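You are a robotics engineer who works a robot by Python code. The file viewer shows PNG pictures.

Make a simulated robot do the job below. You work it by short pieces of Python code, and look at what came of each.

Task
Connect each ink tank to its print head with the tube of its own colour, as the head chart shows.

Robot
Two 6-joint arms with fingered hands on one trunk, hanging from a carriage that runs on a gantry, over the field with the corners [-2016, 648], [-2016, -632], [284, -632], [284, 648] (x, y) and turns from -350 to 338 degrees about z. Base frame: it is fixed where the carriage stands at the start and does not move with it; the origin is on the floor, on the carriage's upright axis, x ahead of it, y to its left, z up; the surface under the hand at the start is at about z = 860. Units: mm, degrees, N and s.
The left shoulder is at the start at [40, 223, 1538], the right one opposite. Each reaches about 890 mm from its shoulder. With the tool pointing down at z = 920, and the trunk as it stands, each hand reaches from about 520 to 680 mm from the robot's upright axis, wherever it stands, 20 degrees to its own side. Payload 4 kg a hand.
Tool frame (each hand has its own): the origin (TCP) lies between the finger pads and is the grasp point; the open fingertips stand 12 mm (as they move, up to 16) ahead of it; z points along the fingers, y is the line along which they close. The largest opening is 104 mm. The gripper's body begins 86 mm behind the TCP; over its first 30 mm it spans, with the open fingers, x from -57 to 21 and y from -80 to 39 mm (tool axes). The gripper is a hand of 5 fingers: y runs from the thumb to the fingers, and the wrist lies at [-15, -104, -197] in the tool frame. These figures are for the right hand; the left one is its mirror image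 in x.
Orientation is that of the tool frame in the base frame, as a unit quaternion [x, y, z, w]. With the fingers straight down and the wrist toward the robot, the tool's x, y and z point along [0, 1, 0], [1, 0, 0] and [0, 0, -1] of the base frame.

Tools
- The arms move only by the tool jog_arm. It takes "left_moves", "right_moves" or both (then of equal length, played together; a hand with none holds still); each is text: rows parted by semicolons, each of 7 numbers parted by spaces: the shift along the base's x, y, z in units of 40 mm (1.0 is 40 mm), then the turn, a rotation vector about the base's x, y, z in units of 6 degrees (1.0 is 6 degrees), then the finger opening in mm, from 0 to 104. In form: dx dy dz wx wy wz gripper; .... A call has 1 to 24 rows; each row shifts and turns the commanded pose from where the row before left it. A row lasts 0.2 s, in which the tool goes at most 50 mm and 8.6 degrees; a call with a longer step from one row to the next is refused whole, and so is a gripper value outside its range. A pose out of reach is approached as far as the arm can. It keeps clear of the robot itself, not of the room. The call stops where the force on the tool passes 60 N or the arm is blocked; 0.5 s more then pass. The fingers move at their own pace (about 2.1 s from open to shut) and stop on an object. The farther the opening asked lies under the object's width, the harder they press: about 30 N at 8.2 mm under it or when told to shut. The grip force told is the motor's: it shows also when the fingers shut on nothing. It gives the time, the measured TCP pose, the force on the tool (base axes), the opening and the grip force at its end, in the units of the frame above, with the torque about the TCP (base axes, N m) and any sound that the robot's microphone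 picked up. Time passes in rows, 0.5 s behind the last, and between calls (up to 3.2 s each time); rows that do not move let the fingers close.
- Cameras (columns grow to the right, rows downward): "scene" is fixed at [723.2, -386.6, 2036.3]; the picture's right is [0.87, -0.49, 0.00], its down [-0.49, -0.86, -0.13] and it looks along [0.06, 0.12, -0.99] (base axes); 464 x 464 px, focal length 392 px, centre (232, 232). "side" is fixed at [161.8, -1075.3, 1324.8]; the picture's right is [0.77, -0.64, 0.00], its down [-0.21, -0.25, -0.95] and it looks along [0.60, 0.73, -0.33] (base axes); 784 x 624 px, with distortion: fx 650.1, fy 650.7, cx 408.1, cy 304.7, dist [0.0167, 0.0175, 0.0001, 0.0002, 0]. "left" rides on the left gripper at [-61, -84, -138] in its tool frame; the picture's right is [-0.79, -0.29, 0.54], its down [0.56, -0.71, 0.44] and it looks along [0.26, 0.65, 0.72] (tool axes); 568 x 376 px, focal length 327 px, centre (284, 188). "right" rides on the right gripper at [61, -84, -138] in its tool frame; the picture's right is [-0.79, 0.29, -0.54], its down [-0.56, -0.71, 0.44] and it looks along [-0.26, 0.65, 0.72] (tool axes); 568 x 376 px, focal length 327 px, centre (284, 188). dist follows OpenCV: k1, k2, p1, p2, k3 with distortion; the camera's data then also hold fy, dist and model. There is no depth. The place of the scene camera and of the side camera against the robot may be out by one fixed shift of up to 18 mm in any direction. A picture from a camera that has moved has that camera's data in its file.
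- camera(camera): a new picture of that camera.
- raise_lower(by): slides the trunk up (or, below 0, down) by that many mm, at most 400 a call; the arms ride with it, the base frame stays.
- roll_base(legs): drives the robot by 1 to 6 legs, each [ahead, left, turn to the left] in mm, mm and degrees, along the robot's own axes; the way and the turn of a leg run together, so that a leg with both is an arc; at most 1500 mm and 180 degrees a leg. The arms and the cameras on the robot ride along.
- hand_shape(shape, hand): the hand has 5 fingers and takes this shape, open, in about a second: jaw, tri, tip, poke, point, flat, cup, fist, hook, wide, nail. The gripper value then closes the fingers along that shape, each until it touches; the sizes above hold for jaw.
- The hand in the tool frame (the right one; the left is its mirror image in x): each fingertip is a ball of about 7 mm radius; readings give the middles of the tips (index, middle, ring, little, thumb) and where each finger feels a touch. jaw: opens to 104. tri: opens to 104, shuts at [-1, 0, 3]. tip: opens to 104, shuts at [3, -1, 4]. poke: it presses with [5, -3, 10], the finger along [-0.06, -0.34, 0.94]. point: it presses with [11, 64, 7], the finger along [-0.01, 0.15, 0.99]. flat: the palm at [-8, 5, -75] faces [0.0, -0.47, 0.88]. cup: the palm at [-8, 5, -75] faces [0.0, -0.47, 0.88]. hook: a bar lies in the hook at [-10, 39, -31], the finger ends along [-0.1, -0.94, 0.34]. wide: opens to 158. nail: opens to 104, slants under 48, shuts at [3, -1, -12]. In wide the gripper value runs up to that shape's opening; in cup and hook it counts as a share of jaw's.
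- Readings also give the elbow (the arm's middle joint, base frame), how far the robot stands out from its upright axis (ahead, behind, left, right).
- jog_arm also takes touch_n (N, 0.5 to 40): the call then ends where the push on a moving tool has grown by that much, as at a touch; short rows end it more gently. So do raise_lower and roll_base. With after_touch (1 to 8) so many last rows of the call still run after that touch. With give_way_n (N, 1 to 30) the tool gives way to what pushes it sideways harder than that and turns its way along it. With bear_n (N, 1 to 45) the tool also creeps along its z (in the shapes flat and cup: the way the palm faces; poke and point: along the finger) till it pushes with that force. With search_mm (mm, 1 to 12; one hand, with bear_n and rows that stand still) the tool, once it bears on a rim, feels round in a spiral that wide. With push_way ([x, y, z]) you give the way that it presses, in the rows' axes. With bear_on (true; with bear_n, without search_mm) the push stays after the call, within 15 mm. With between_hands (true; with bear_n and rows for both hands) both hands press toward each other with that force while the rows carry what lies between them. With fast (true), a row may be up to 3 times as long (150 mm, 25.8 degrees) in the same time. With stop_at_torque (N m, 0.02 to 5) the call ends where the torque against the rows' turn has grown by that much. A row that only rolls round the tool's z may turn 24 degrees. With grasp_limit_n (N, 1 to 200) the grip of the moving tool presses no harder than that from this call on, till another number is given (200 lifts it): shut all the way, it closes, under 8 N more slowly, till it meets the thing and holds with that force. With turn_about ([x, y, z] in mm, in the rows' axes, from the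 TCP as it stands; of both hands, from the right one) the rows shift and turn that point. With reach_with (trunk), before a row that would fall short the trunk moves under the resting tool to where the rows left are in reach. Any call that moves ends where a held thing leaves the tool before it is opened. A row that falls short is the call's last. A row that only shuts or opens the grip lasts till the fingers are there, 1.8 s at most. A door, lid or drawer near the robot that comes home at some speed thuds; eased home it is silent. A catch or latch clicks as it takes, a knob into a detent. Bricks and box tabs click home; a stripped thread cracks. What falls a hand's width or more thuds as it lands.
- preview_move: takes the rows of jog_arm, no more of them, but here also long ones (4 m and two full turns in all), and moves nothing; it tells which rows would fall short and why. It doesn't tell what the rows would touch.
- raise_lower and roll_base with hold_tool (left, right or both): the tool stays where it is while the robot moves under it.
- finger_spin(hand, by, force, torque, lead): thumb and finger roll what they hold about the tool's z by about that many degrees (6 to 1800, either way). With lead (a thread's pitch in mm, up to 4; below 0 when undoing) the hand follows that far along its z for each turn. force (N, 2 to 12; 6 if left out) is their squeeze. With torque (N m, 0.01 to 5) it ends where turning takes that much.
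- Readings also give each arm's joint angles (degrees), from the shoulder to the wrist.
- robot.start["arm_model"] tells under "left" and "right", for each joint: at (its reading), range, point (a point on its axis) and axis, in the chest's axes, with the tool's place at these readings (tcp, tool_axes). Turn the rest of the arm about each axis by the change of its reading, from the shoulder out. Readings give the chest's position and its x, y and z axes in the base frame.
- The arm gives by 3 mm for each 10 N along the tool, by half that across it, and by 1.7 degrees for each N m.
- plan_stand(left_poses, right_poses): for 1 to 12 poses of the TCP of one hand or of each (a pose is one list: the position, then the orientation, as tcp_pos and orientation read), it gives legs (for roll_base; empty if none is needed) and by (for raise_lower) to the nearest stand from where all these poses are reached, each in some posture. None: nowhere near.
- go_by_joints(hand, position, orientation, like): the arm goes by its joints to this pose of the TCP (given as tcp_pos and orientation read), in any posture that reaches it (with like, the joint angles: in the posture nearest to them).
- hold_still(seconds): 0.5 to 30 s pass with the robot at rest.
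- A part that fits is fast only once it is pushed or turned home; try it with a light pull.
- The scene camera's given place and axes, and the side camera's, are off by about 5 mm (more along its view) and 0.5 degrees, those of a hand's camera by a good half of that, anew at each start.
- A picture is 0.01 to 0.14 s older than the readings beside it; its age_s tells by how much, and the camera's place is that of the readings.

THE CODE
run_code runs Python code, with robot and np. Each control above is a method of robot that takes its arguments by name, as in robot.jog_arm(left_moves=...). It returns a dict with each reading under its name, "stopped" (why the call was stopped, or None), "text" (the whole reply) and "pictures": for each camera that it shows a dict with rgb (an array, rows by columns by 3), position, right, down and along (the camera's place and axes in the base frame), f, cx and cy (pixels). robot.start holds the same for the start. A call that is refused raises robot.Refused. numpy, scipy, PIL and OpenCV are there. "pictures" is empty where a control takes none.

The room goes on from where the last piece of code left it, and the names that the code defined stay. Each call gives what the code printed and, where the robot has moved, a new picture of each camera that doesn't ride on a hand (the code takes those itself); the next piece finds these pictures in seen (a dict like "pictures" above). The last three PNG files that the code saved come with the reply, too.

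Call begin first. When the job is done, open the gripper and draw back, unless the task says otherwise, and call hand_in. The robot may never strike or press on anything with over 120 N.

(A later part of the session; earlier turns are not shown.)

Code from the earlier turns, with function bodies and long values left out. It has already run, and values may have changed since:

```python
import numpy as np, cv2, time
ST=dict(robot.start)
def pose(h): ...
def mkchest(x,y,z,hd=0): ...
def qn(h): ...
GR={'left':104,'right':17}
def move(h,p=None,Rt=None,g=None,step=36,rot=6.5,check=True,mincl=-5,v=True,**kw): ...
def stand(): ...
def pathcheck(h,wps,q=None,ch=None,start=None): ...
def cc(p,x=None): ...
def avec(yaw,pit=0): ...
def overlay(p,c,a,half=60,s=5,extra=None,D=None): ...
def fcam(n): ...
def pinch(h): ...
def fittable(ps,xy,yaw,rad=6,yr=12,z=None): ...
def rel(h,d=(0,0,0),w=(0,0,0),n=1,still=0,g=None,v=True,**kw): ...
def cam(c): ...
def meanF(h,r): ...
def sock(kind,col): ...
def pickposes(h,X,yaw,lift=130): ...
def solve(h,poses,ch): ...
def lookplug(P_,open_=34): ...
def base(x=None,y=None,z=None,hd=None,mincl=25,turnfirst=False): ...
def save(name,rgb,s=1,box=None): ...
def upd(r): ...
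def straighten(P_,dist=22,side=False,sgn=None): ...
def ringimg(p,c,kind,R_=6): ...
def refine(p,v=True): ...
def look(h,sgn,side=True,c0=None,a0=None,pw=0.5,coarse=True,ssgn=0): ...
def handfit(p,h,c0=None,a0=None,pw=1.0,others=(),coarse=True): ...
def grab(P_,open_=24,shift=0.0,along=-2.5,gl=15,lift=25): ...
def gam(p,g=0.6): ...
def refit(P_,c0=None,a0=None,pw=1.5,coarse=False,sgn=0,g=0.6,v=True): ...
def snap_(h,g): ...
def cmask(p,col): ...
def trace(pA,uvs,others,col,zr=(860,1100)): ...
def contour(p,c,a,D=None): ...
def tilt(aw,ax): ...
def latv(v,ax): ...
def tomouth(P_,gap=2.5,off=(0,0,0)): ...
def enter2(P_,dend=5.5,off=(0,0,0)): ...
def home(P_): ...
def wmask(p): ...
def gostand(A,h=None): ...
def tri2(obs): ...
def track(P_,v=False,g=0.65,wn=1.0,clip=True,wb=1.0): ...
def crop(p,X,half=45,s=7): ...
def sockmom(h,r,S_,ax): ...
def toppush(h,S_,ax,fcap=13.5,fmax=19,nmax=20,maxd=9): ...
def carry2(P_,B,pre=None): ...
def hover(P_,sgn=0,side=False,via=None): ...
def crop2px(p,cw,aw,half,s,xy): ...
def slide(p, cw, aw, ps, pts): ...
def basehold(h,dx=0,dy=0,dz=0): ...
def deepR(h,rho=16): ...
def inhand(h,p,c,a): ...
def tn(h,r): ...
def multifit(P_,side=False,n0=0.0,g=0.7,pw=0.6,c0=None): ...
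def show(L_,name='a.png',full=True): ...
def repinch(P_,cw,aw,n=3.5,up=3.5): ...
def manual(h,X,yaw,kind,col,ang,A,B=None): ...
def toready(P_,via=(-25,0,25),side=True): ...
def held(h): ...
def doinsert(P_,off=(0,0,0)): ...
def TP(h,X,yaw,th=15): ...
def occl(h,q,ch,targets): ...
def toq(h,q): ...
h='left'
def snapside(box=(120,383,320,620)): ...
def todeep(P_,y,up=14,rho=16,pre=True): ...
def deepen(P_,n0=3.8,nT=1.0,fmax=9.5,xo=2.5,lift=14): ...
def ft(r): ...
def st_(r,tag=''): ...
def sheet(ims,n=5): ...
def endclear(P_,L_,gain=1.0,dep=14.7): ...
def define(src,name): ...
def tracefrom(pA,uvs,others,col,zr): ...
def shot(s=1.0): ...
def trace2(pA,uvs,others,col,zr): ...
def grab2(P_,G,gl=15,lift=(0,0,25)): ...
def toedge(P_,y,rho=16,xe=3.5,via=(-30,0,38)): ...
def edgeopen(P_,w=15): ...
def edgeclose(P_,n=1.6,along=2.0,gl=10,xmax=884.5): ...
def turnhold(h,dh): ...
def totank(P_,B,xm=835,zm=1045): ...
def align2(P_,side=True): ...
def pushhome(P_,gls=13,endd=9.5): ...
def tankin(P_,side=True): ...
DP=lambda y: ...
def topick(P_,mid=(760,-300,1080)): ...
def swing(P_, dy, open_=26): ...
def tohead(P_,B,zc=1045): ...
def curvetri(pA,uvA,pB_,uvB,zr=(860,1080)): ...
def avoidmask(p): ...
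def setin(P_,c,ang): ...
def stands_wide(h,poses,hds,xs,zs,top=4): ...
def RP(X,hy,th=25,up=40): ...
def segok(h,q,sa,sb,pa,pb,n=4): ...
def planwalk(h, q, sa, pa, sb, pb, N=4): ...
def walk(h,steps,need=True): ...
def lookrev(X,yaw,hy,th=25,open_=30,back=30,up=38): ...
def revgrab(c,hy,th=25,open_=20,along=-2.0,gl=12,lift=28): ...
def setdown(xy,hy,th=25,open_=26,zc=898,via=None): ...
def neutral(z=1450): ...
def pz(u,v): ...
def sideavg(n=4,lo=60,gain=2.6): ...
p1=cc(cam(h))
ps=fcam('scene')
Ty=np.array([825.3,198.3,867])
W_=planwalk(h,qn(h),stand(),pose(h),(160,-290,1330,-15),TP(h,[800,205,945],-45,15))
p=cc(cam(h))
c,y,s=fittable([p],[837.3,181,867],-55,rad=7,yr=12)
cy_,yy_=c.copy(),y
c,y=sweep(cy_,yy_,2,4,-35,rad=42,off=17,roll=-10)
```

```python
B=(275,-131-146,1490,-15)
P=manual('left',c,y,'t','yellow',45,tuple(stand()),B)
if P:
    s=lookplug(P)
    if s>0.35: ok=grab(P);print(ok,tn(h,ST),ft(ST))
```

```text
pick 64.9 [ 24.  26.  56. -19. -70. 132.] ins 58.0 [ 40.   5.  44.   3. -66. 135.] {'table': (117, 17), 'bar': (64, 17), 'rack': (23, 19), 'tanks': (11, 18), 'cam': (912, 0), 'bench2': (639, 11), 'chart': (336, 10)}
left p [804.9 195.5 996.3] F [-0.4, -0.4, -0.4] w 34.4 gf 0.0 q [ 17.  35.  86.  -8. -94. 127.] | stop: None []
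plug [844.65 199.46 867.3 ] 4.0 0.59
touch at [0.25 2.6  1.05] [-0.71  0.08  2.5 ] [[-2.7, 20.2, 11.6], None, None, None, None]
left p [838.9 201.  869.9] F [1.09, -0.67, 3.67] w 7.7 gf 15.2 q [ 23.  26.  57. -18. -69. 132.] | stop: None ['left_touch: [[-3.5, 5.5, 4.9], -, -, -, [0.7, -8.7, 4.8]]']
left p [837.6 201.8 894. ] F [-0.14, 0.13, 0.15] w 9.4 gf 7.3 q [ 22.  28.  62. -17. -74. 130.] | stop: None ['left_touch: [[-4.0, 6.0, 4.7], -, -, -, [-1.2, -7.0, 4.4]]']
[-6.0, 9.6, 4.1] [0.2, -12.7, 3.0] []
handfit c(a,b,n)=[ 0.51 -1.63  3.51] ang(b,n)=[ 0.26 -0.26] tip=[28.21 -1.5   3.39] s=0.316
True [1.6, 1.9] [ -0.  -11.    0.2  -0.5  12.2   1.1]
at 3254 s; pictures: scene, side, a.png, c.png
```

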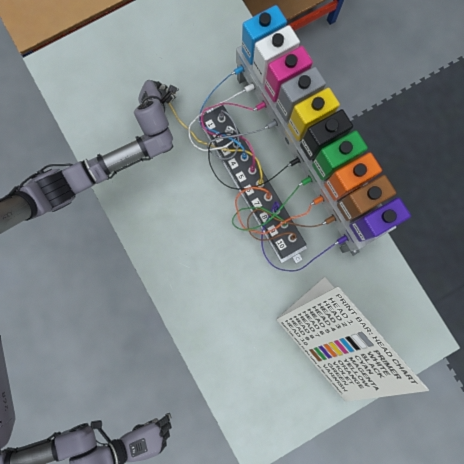

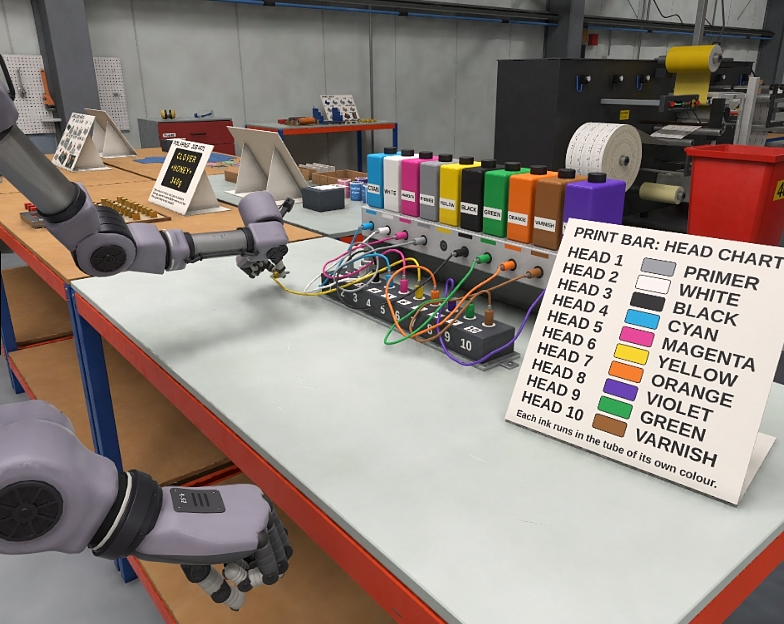

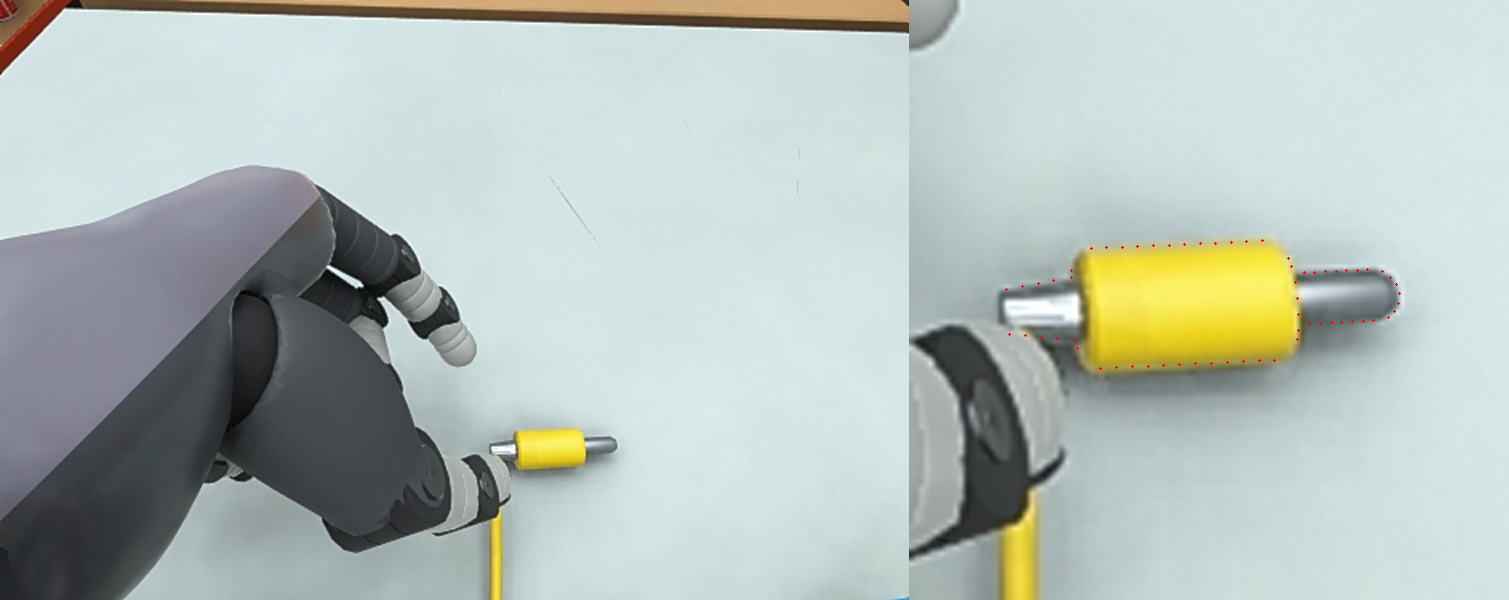

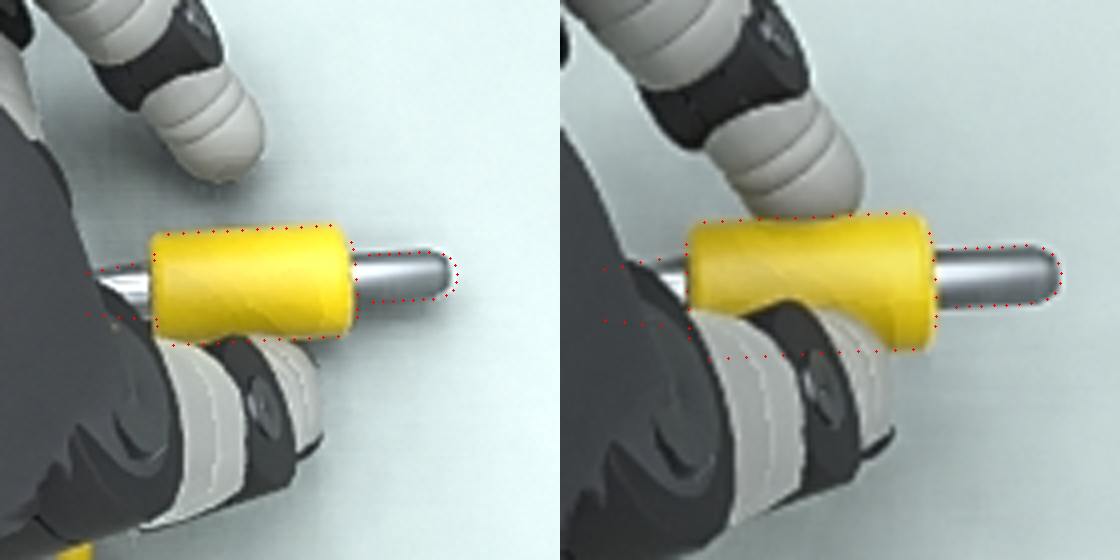

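```python
WP=[([765,160,908],-35,15),([700,60,908],-72,18),([700,-70,912],-85,22),([755,-140,950],-85,30),([800,-135,980],-85,35)]
print(pathcheck(h,[TP(h,*w) for w in WP]))
ims=[]
for X,yw,th in WP:
    move(h,*TP(h,X,yw,th),step=16,rot=5,v=False);shot(1.0);print(held(h),tn(h,ST),meanF(h,ST))
    if not held(h) or np.linalg.norm(meanF(h,ST))>2.5: break
ims.append(cv2.resize(snapside(),(568,376)))
while len(ims)<6: ims.append(ims[-1]*0)
save('a.png',np.vstack([np.hstack(ims[:3]),np.hstack(ims[3:6])]))
```

```text
{'ok': True, 'm': 26, 'cl': 42, 'sm': 61, 'j2': 13, 'q': array([ 13.,  18., 107.,  20., -74.,  52.])}
True [1.6, 2.6] [ 0.   1.2 -0.2]
True [1.8, 2.5] [ 0.9 -0.5 -0.2]
True [2.3, 2.5] [-0.2  0.5  0.7]
True [1.9, 2.6] [-0.2 -1.1  0.4]
True [1.3, 3.0] [ 0.   0.4 -1.2]
at 3264 s; pictures: scene, side, a.png
```

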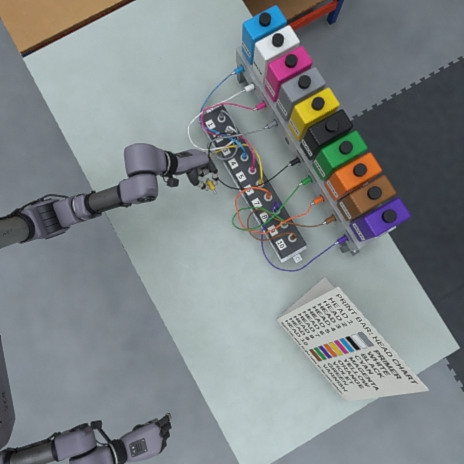

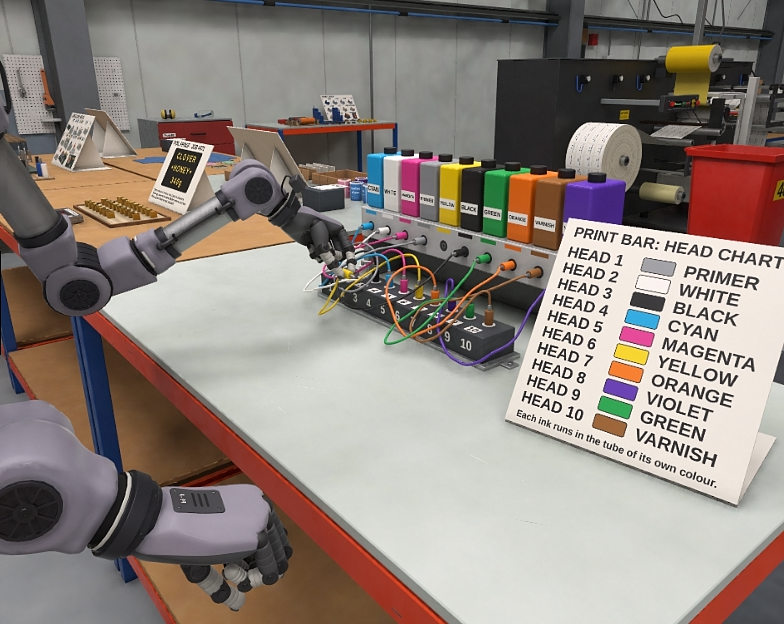

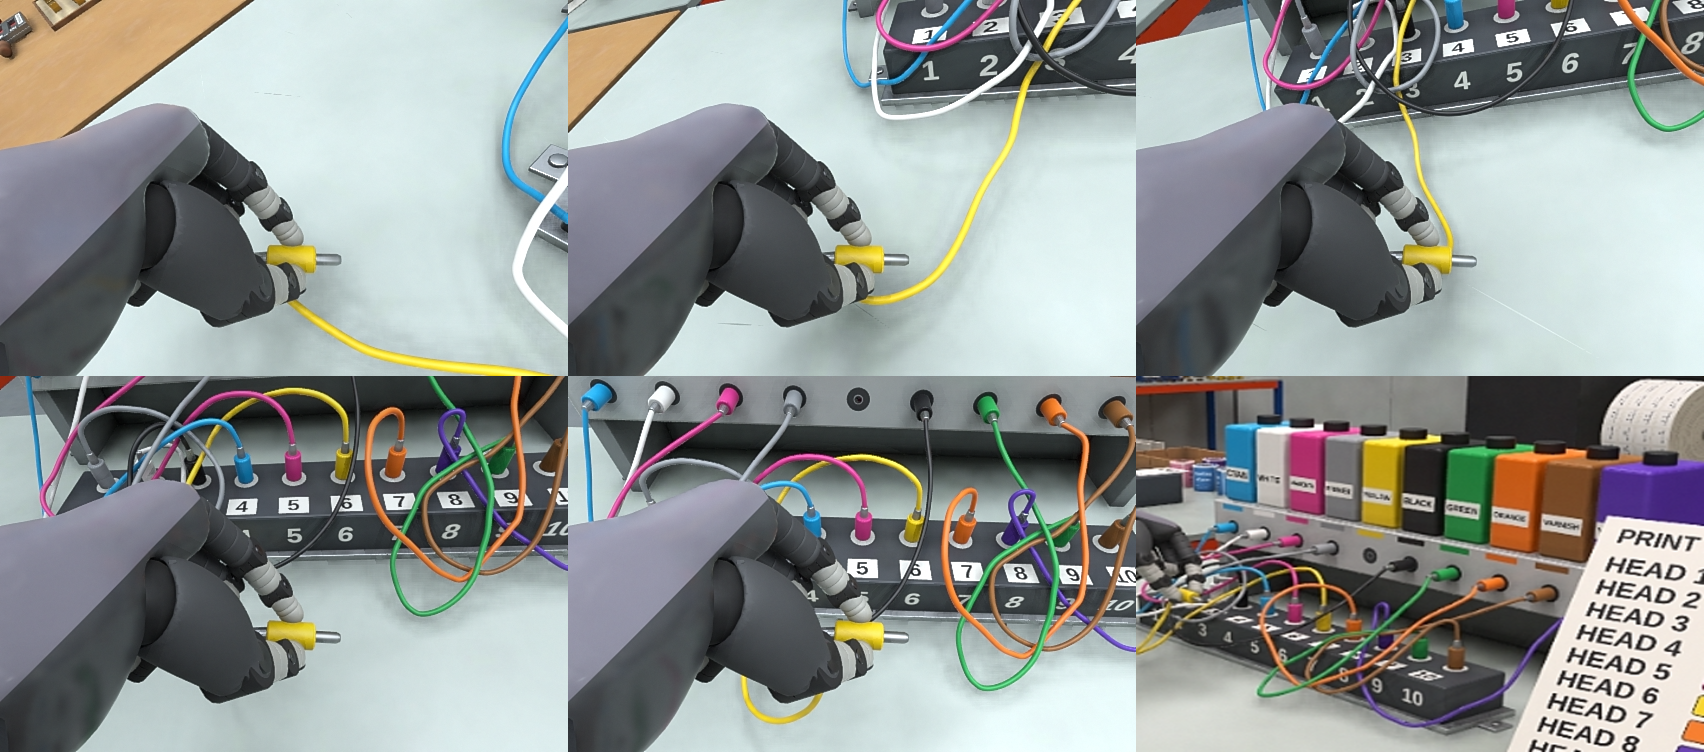

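```python
toedge(P,-134,xe=2.6,via=(-22,3,38))
imE=np.hstack([cv2.resize(q['rgb'],None,fx=1.4,fy=1.4,interpolation=cv2.INTER_CUBIC) for q in P['ims']]);save('b.png',imE)
c,y,s=edgeopen(P)
p=P['ims'][-1];P0=p['tp']+p['tR']@pinch(h)
c2,y2,s2=fittable([gam(p,.8)],[884.3,P0[1]-0.5],-91.4,rad=1.2,yr=5,z=922.65);print(c2,y2,s2)
save('a.png',np.hstack([overlay(p,c,avec(y),50,6),overlay(p,c2,avec(y2),50,6)]))
```

```text
left p [ 857.8 -123.6  964.4] F [0.5, 0.6, 0.5] w 6.5 gf 7.0 q [ 14.  18.  95.  23. -49.  38.] | stop: None ['left_touch: [[-4.0, 5.3, 4.8], -, -, -, [0.4, -7.2, 4.6]]']
contact [ 881.31 -132.26  926.54] n 4.0 [0.15 0.23 1.3 ] [1.8, 3.2] 8.6
plug [ 883.31 -134.49  922.65] -82.9 0.33 pinch [ 880.27 -132.45  925.93]
[ 883.32 -134.49  922.65] -82.86995110660325 0.33030272636948615
at 3275 s; pictures: scene, side, b.png, a.png
```

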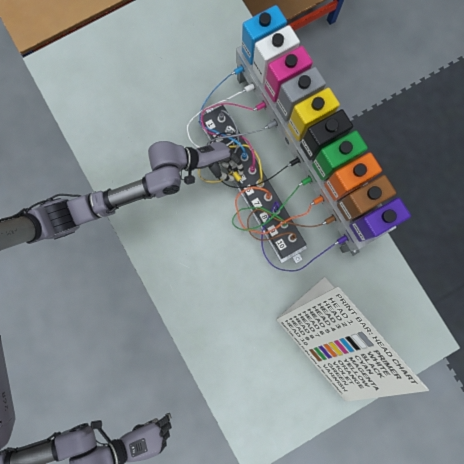

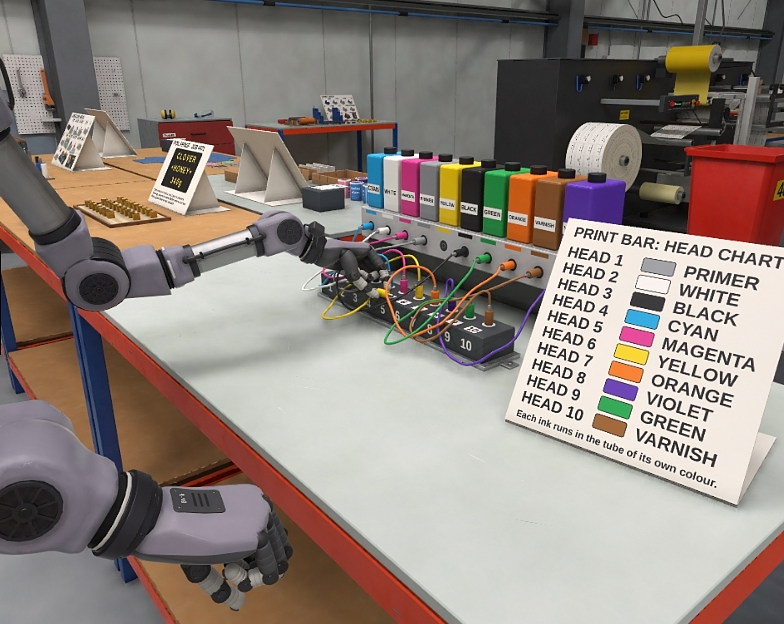

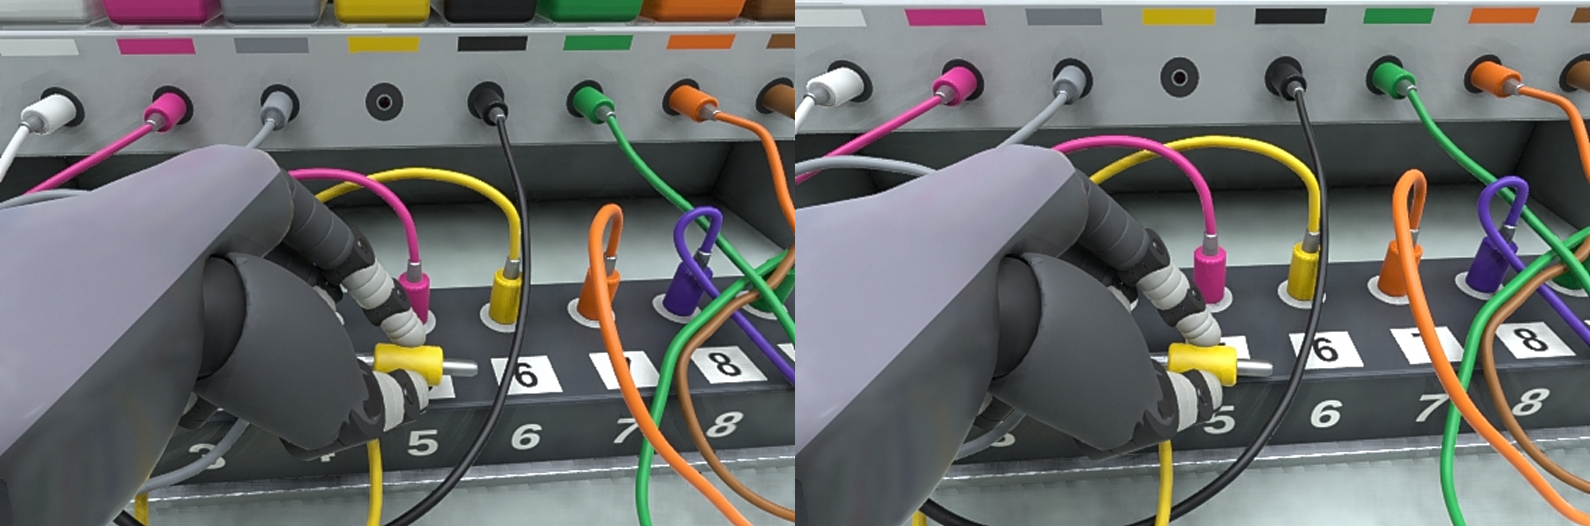

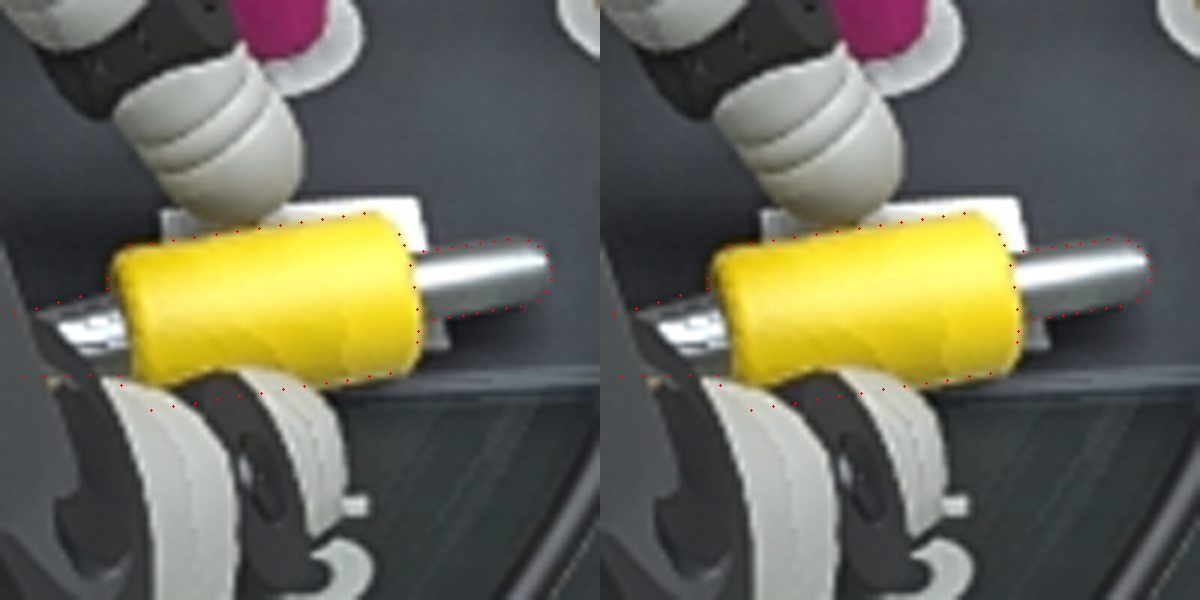

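```python
P['ec'],P['ey']=c2,y2;ok=edgeclose(P,n=0.2,along=1.0,xmax=882.3);print(ok)
p=cc(cam(h));save('a.png',cv2.resize(p['rgb'],None,fx=2,fy=2,interpolation=cv2.INTER_CUBIC))
```

```text
at [ 0.9  -0.12 -0.4 ] [-0.21  0.16  0.65]
shut [0.9, 2.3] [ -0.2 -11.4   0.4  -2.5  11.8   2.3] 5.3 10.2 [-0.14 -0.32  1.57]
left p [ 860.9 -129.5  956.4] F [-0.08, 0.18, -0.35] w 5.3 gf 10.1 q [ 14.  17.  93.  24. -48.  37.] | stop: None ['left_touch: [[-5.4, 6.0, 5.0], -, -, -, [0.8, -6.1, 3.0]]']
[1.0, 1.9] [ -0.2 -11.4   0.4  -3.9  12.3   2.6]
True
at 3283 s; pictures: scene, side, b.png, a.png
```

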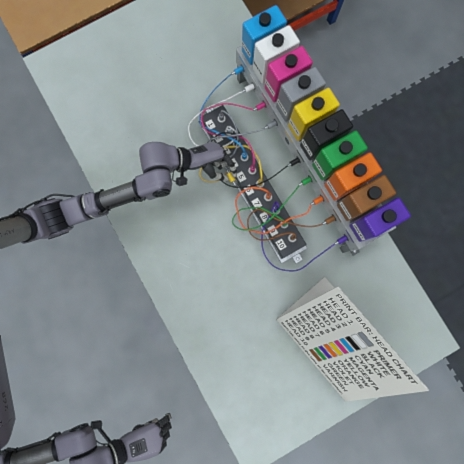

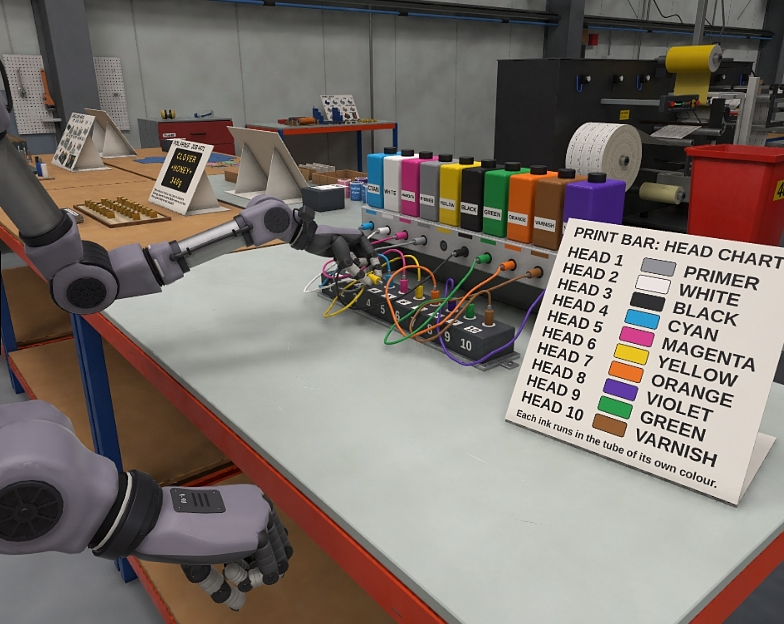

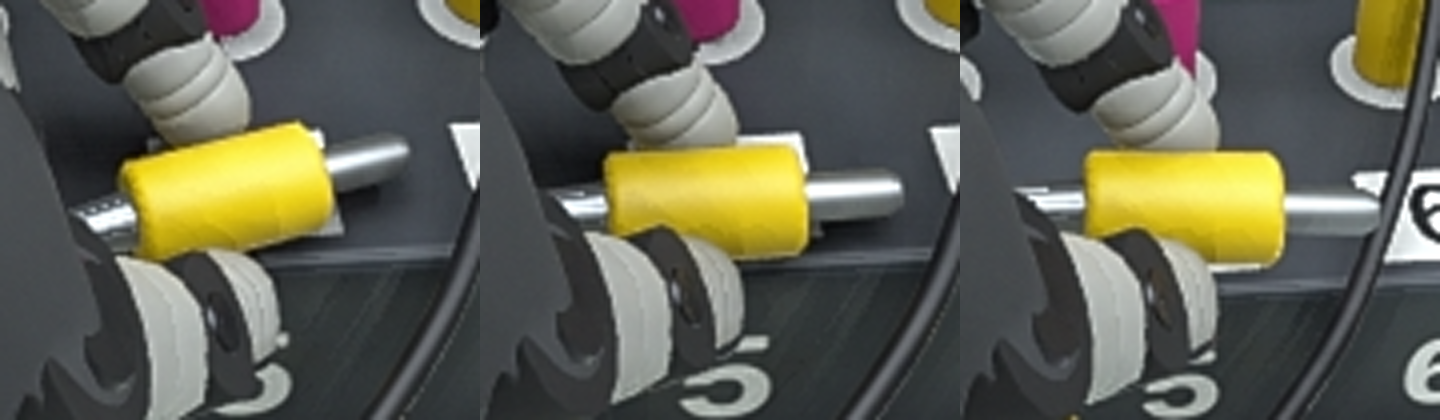

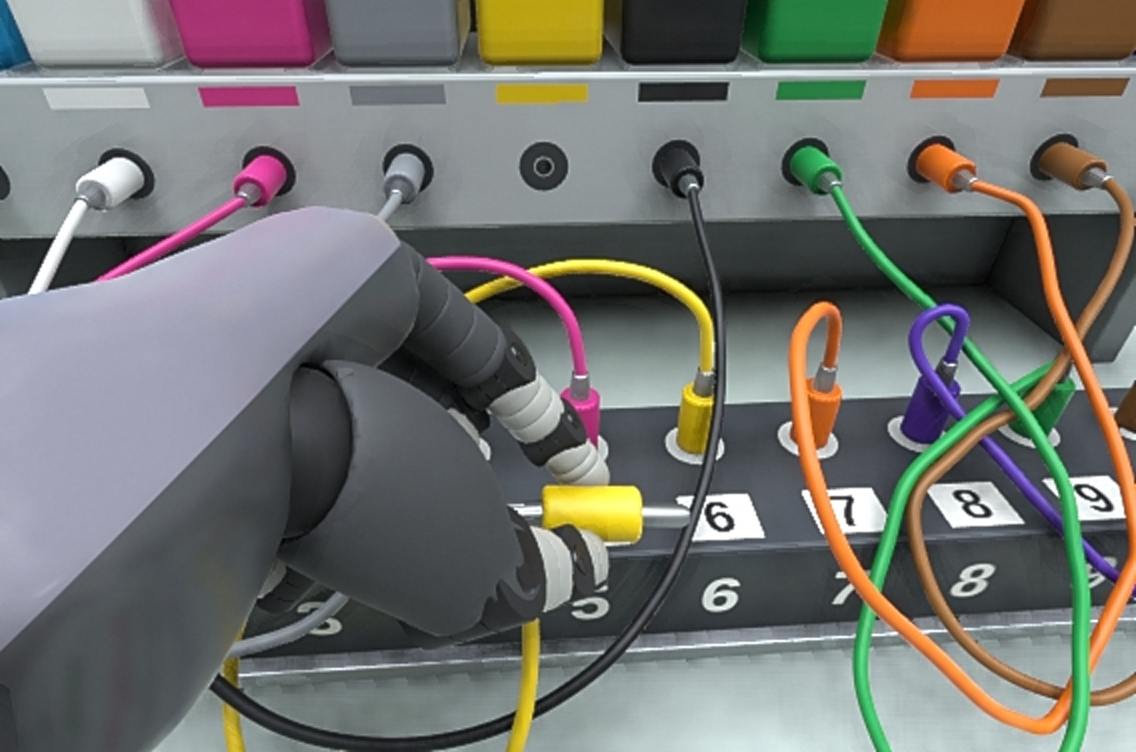

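```python
rel(h,(0,14,4),n=3,v=False);rel(h,(-5,0,30),n=4,still=1,v=False);print(tn(h,ST),ft(ST),ST[h+'_grip_force'],meanF(h,ST))
p=cc(cam(h));save('b.png',cv2.resize(p['rgb'],None,fx=1.6,fy=1.6,interpolation=cv2.INTER_CUBIC))
AVOID=[]
if held(h): L_=totank(P,(275,-131-146,1490,-15));print(ft(ST),meanF(h,ST))
```

```text
[1.8, 1.9] [ -0.2 -11.4   0.4  -2.4  12.2   2.4] 9.9 [-0.3  0.7 -0.4]
None
stand [ 161.4 -286.6 1439.4  -14.6] [ 834.7 -114.7 1004.6]
left p [ 830.1 -147.4 1047.3] F [-0.1, 0.0, 0.0] w 5.3 gf 10.5 q [ 26.   5.  89.   3. -97. 138.] | stop: None ['left_touch: [[-4.5, 6.1, 5.1], -, -, -, [1.2, -6.0, 3.4]]']
None
stand [ 161.4 -286.6 1485.8  -14.6] [ 830.9 -146.4 1044.7]
stand [ 234.8 -282.5 1485.6  -14.6]
None
stand [ 278.1 -280.8 1486.8  -14.9] [ 904.4 -137.3 1046. ]
left p [ 906.5 -131.5 1074.9] F [0.0, 0.2, 0.1] w 5.3 gf 10.0 q [ 18.   4.  96.   3. -97. 139.] | stop: None ['left_touch: [[-5.8, 6.5, 5.4], -, -, -, [0.8, -8.1, 2.2]]']
left p [ 976.5 -129.1  990.8] F [0.19, 0.29, 0.19] w 4.7 gf 10.0 q [ 28.   5.  66.   4. -76. 136.] | stop: None ['left_touch: [[-4.9, 6.2, 5.4], -, -, -, [0.1, -7.0, 2.7]]']
alts(n,tilt,s) [(np.float64(3.1), np.float64(4.1), np.float64(0.571)), (np.float64(3.1), np.float64(4.1), np.float64(0.571)), (np.float64(3.9), np.float64(1.7), np.float64(0.562)), (np.float64(3.9), np.float64(1.6), np.float64(0.562))]
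inhand [ 2.04 -2.18  3.14] [2.91 4.09]
[1.7, 1.2] tip-S [-33.36  -2.45  -1.93] [ 1.   -0.09 -0.01]
[ -0.2 -11.4   0.4  -2.7  12.2   2.4] [0.19 0.29 0.19]
at 3303 s; pictures: scene, side, b.png, a.png
```

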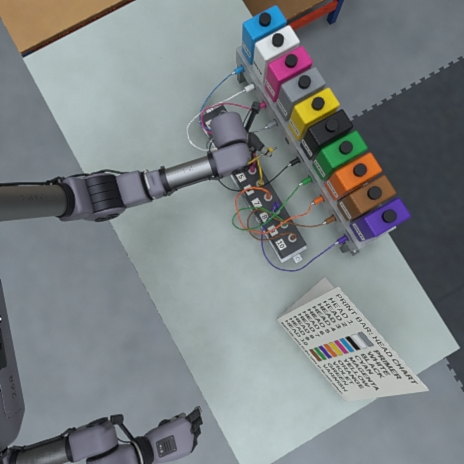

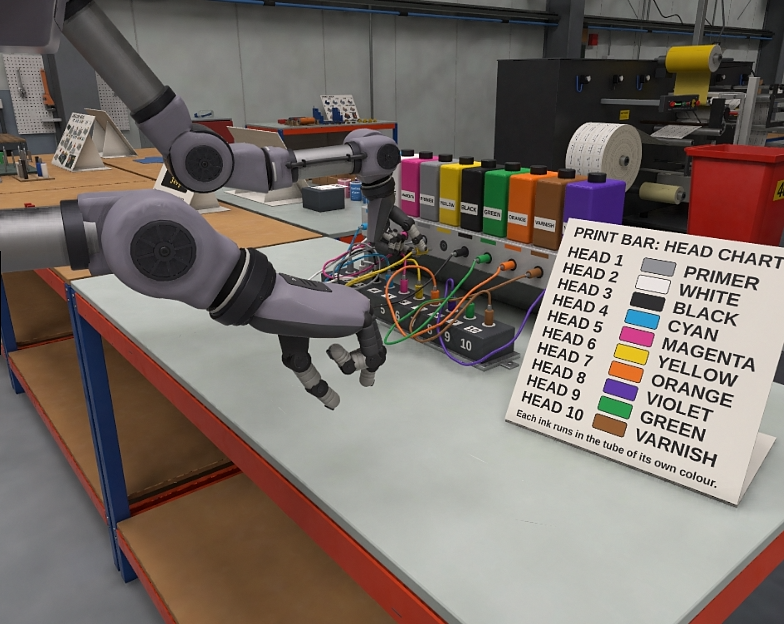

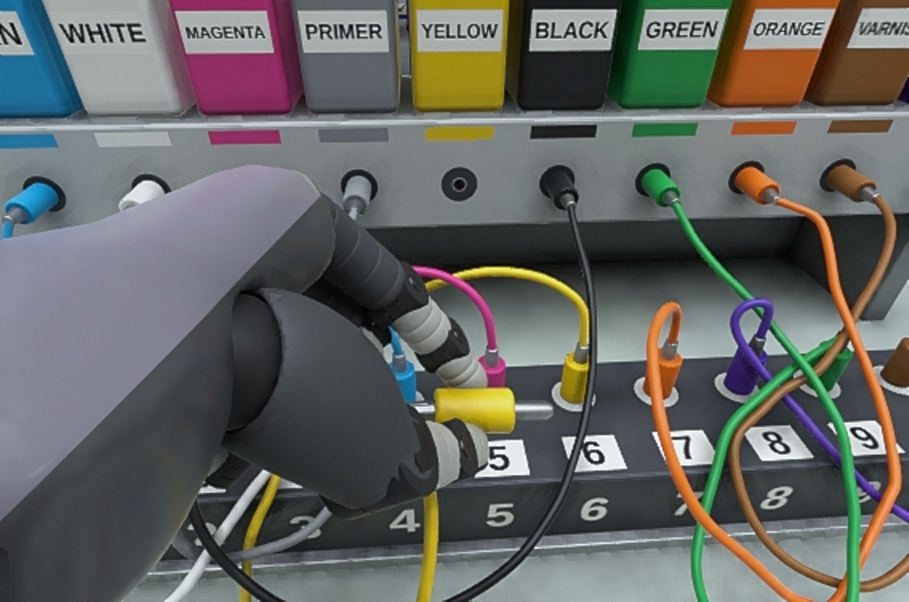

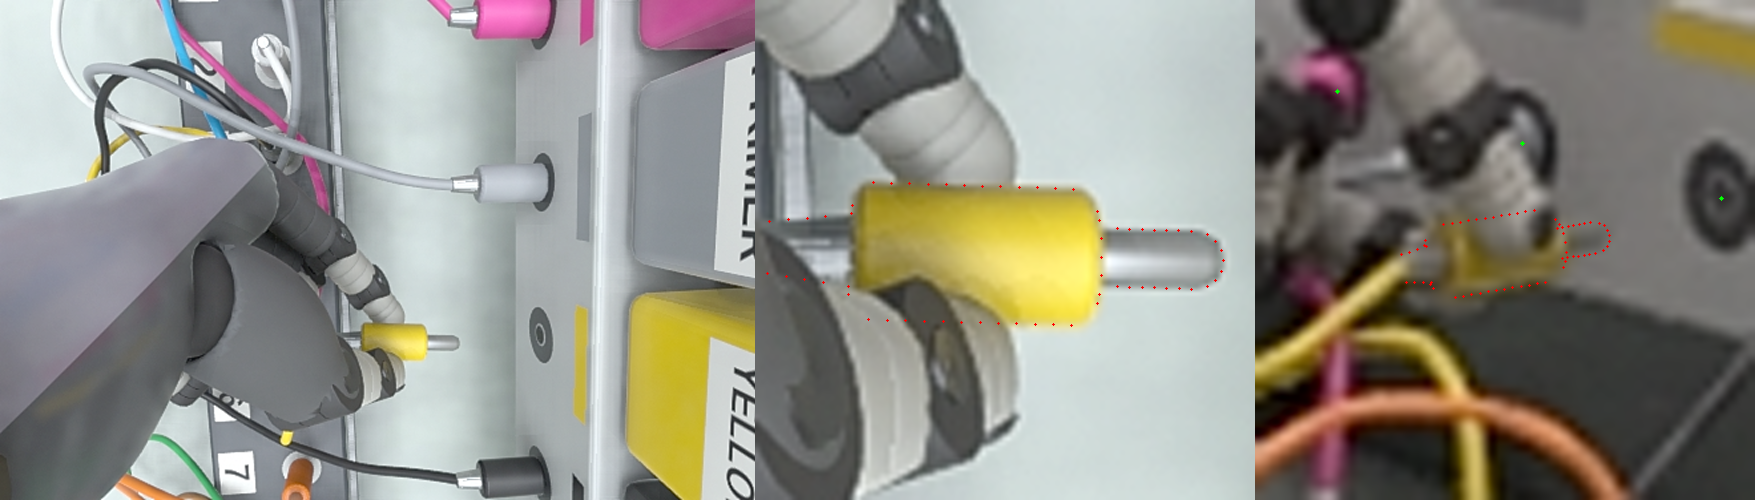

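```python
S_,ax_=sock('t','yellow')
ok=align2(P,True);print(ok,tn(h,ST),ST[h+'_grip_force'],meanF(h,ST))
```

```text
alts(n,tilt,s) [(np.float64(4.6), np.float64(1.1), np.float64(0.463)), (np.float64(4.6), np.float64(1.1), np.float64(0.463)), (np.float64(2.0), np.float64(4.9), np.float64(0.46)), (np.float64(5.6), np.float64(12.1), np.float64(0.437))]
inhand [ 2.   -2.93  4.61] [4.7  1.14]
[-17.22  -1.24  -1.41] [ 1.   -0.01  0.06]
alts(n,tilt,s) [(np.float64(1.3), np.float64(-1.0), np.float64(0.456)), (np.float64(2.2), np.float64(-3.6), np.float64(0.453)), (np.float64(2.2), np.float64(-3.7), np.float64(0.453)), (np.float64(2.4), np.float64(2.0), np.float64(0.448))]
inhand [ 1.75 -1.18  1.31] [ 5.97 -1.01]
[-8.58  2.58  5.38] [1.   0.01 0.07] [ -0.2 -11.4   0.4  -2.7  12.2   2.4]
False [0.9, 1.8] 9.5 [-0.59  0.68 -0.62]
at 3305 s; pictures: scene, side, a.png
```

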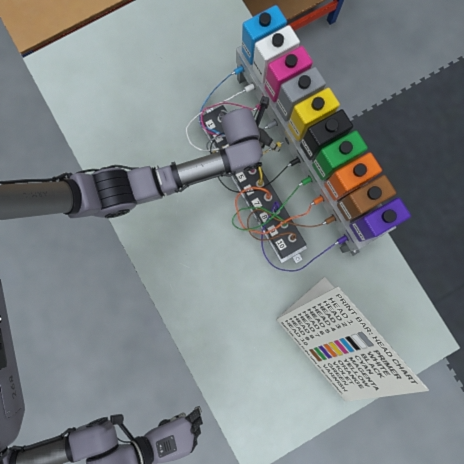

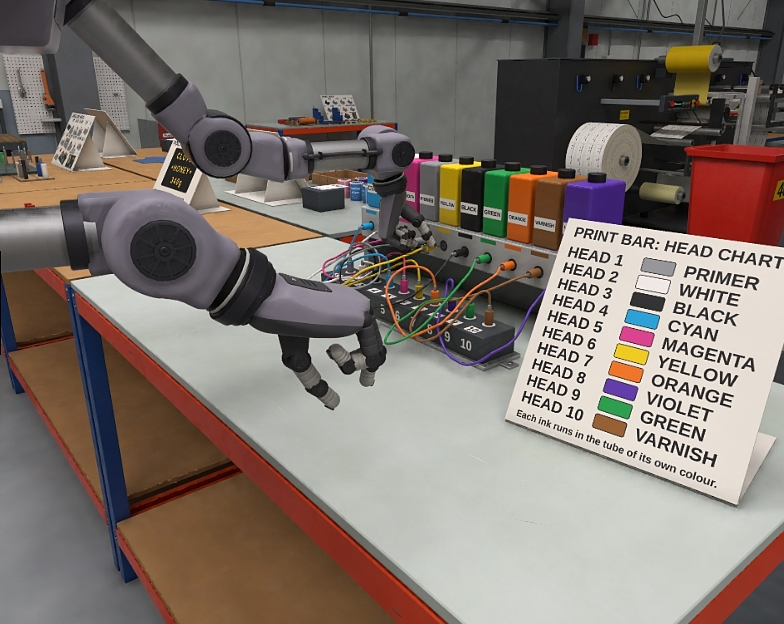

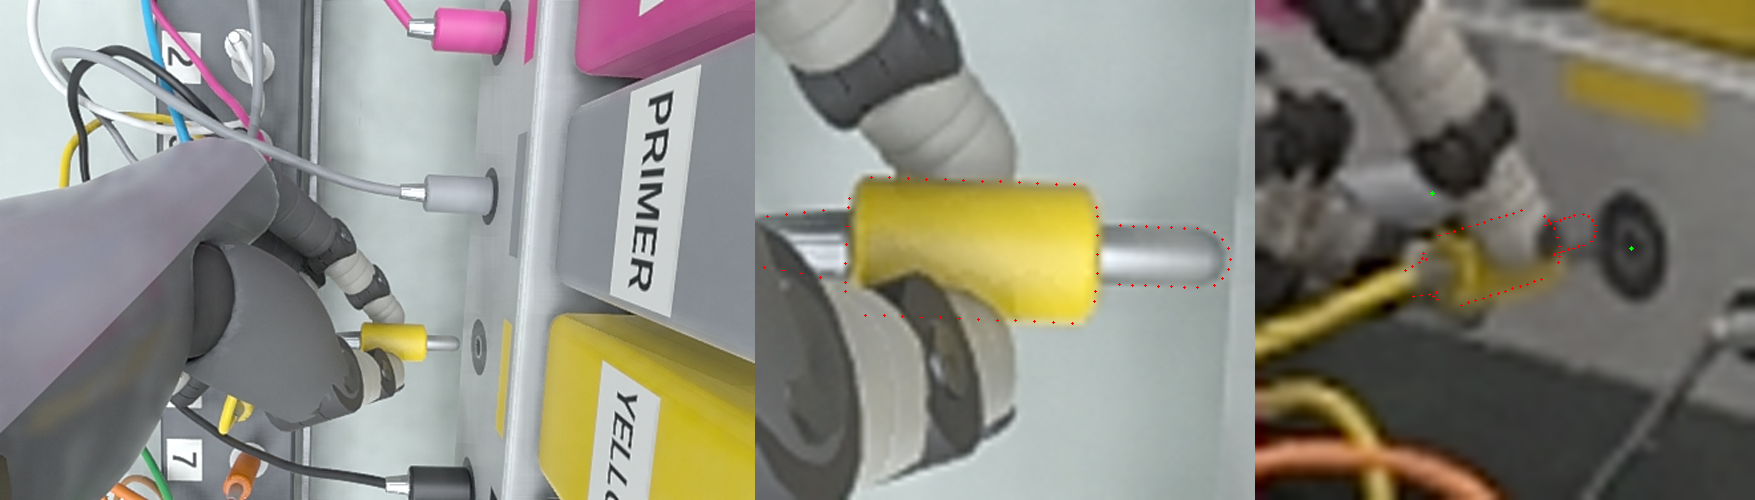

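```python
ps=sideavg(lo=25,gain=2.2);out=[];o2=[]
for tl,n0 in [(1.5,3.6),(4.0,3.1)]:
    L_=fixfit(P,tl,n0,x0=(2,-2.2,3),wn=0.02);print(L_['tip']-S_,L_['aw'])
    out.append(overlay(ps,L_['cw'],L_['aw'],20,14));o2.append(cv2.resize(overlay(L_['p'],L_['cw'],L_['aw'],50,6),(560,560)))
out.append(cv2.resize(crop(ps,L_['cw'],20,14),(560,560)))
save('a.png',np.hstack(out));save('b.png',np.hstack(o2))
```

```text
inhand [ 1.97 -2.22  3.48] [5.08 1.49] 0.294
[-8.06  1.06  2.11] [ 1.   -0.01  0.03]
inhand [ 1.95 -2.03  3.03] [3.94 3.98] 0.27
[-8.08  0.79  1.31] [ 1.   -0.02 -0.02]
at 3305 s; pictures: a.png, b.png
```

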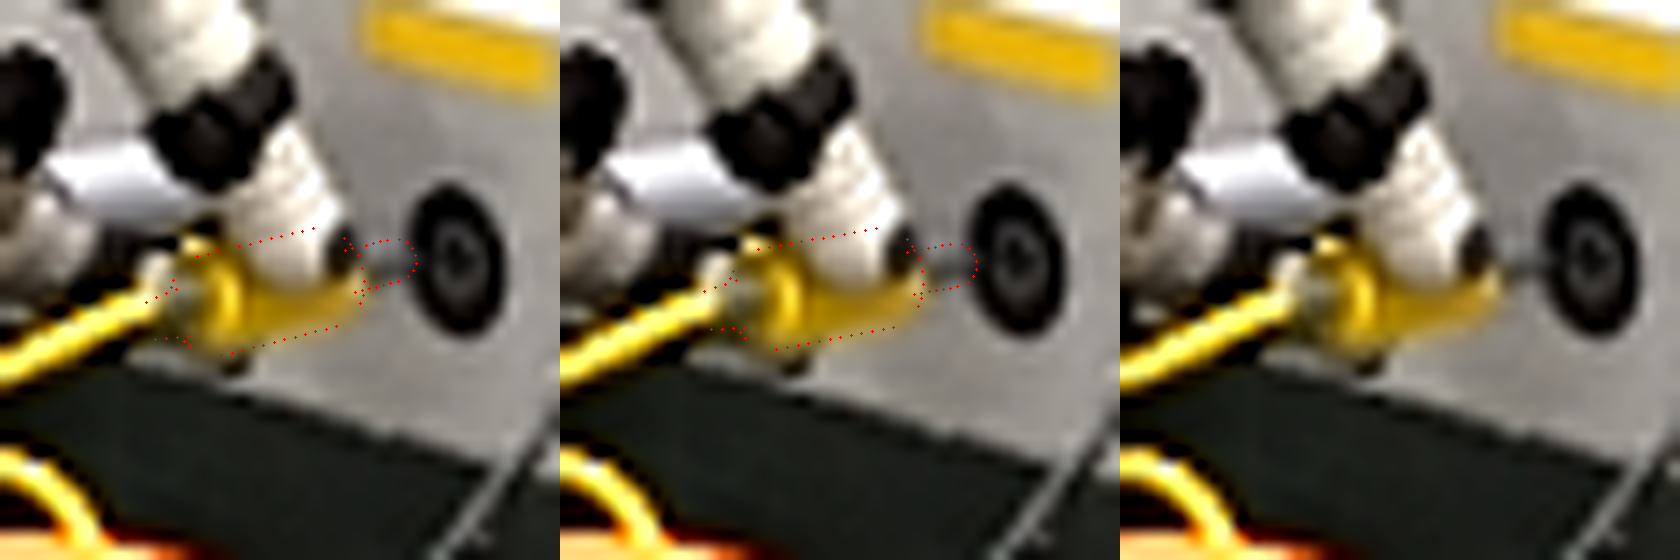

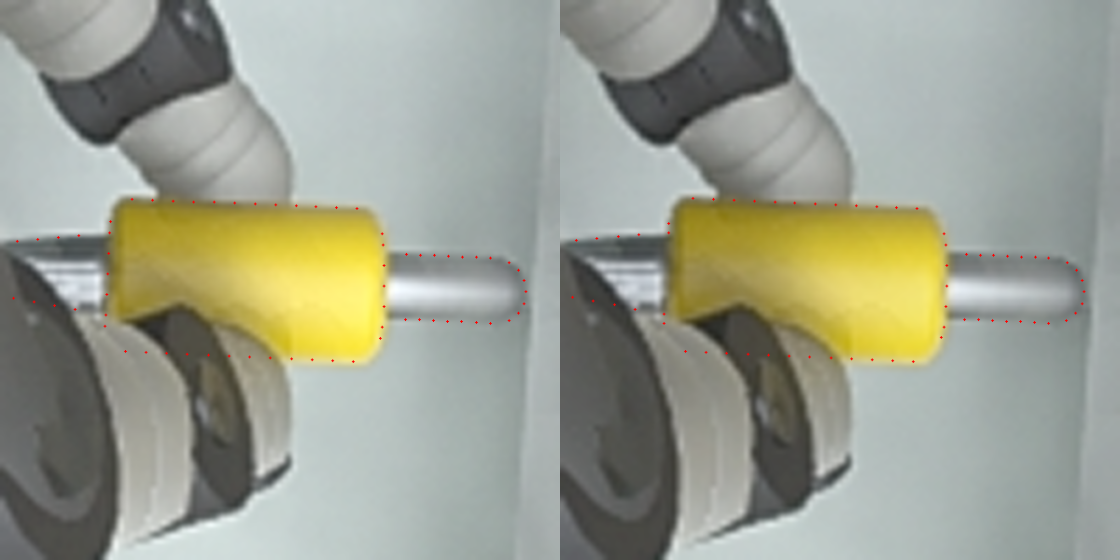

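```python
L_=fixfit(P,3.0,3.3,x0=(2,-2.2,4),wn=0.02);print(L_['tip']-S_,L_['aw'])
print(tankin2(P))
```

```text
inhand [ 2.05 -2.12  3.21] [4.48 2.99] 0.278
[-7.96  0.88  1.64] [ 1.   -0.02  0.  ]
mouth: ball off [ 0.    0.74 -1.09] gap 2.8 axis [ 1.   -0.01  0.02] tilt 1.2 s 0.37
[-2.0 -0.1 l[-0.2 -0.6] t1] [-0.7 0.0 l[-0.2 -0.1] t1] [1.3 0.0 l[-0.2 -0.7] t2] [2.1 0.4 l[ 0.1 -0.4] t2] [2.5 2.1 l[-0.6  0. ] t2] [2.3 2.6 l[-0.4  0.1] t3] [2.4 2.3 l[-0.5 -0.1] t3] [3.6 1.8 l[-0.5 -0.1] t2] [4.5 3.2 l[-0.5 -0.1] t4] [3.5 3.5 l[-0.1 -0.6] t2] [3.2 2.6 l[-0.5 -1.2] t2] [3.8 4.9 l[-0.2 -0.4] t3] [3.9 5.0 l[-0.1 -0.3] t3] [6.2 3.0 l[ 0.1 -1.5] t2] [6.9 3.8 l[ 0.1 -0.6] t2] [6.9 3.1 l[-0.5 -0.8] t2] [6.9 4.9 l[-1.4 -1. ] t3] entered ball [ 3.83 -0.45 -0.47] axis [ 1.   -0.04  0.02] [-4.95 -1.38 -0.95]
13 steps [19.3 13.3N e(1.7,-2.0) F(0.5,-1.0) u(0.07,-0.01) w3.7 g20 s1.5] [18.6 11.5N e(2.1,-1.4) F(-1.4,-0.4) u(-0.01,0.02) w3.7 g21 s1.5] [14.6 9.2N e(1.3,-1.0) F(-0.6,-0.2) u(0.00,-0.01) w3.5 g20 s1.6 ['heard: snap']]
pressed [-14.95   0.32   1.51] []
unloaded [-3.5   0.21 -2.27]
gap,tilt,off [0.44 2.7  0.28 0.08 0.9 ] s 0.57
left p [ 940.8  -98.3 1109.9] F [0.2, 0.4, -0.4] w 24.2 gf 0.1 q [  25.    9.   93.    6. -100.  142.] | stop: None []
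DONE t yellow
True
at 3356 s; pictures: scene, side, b.png, c.png
```

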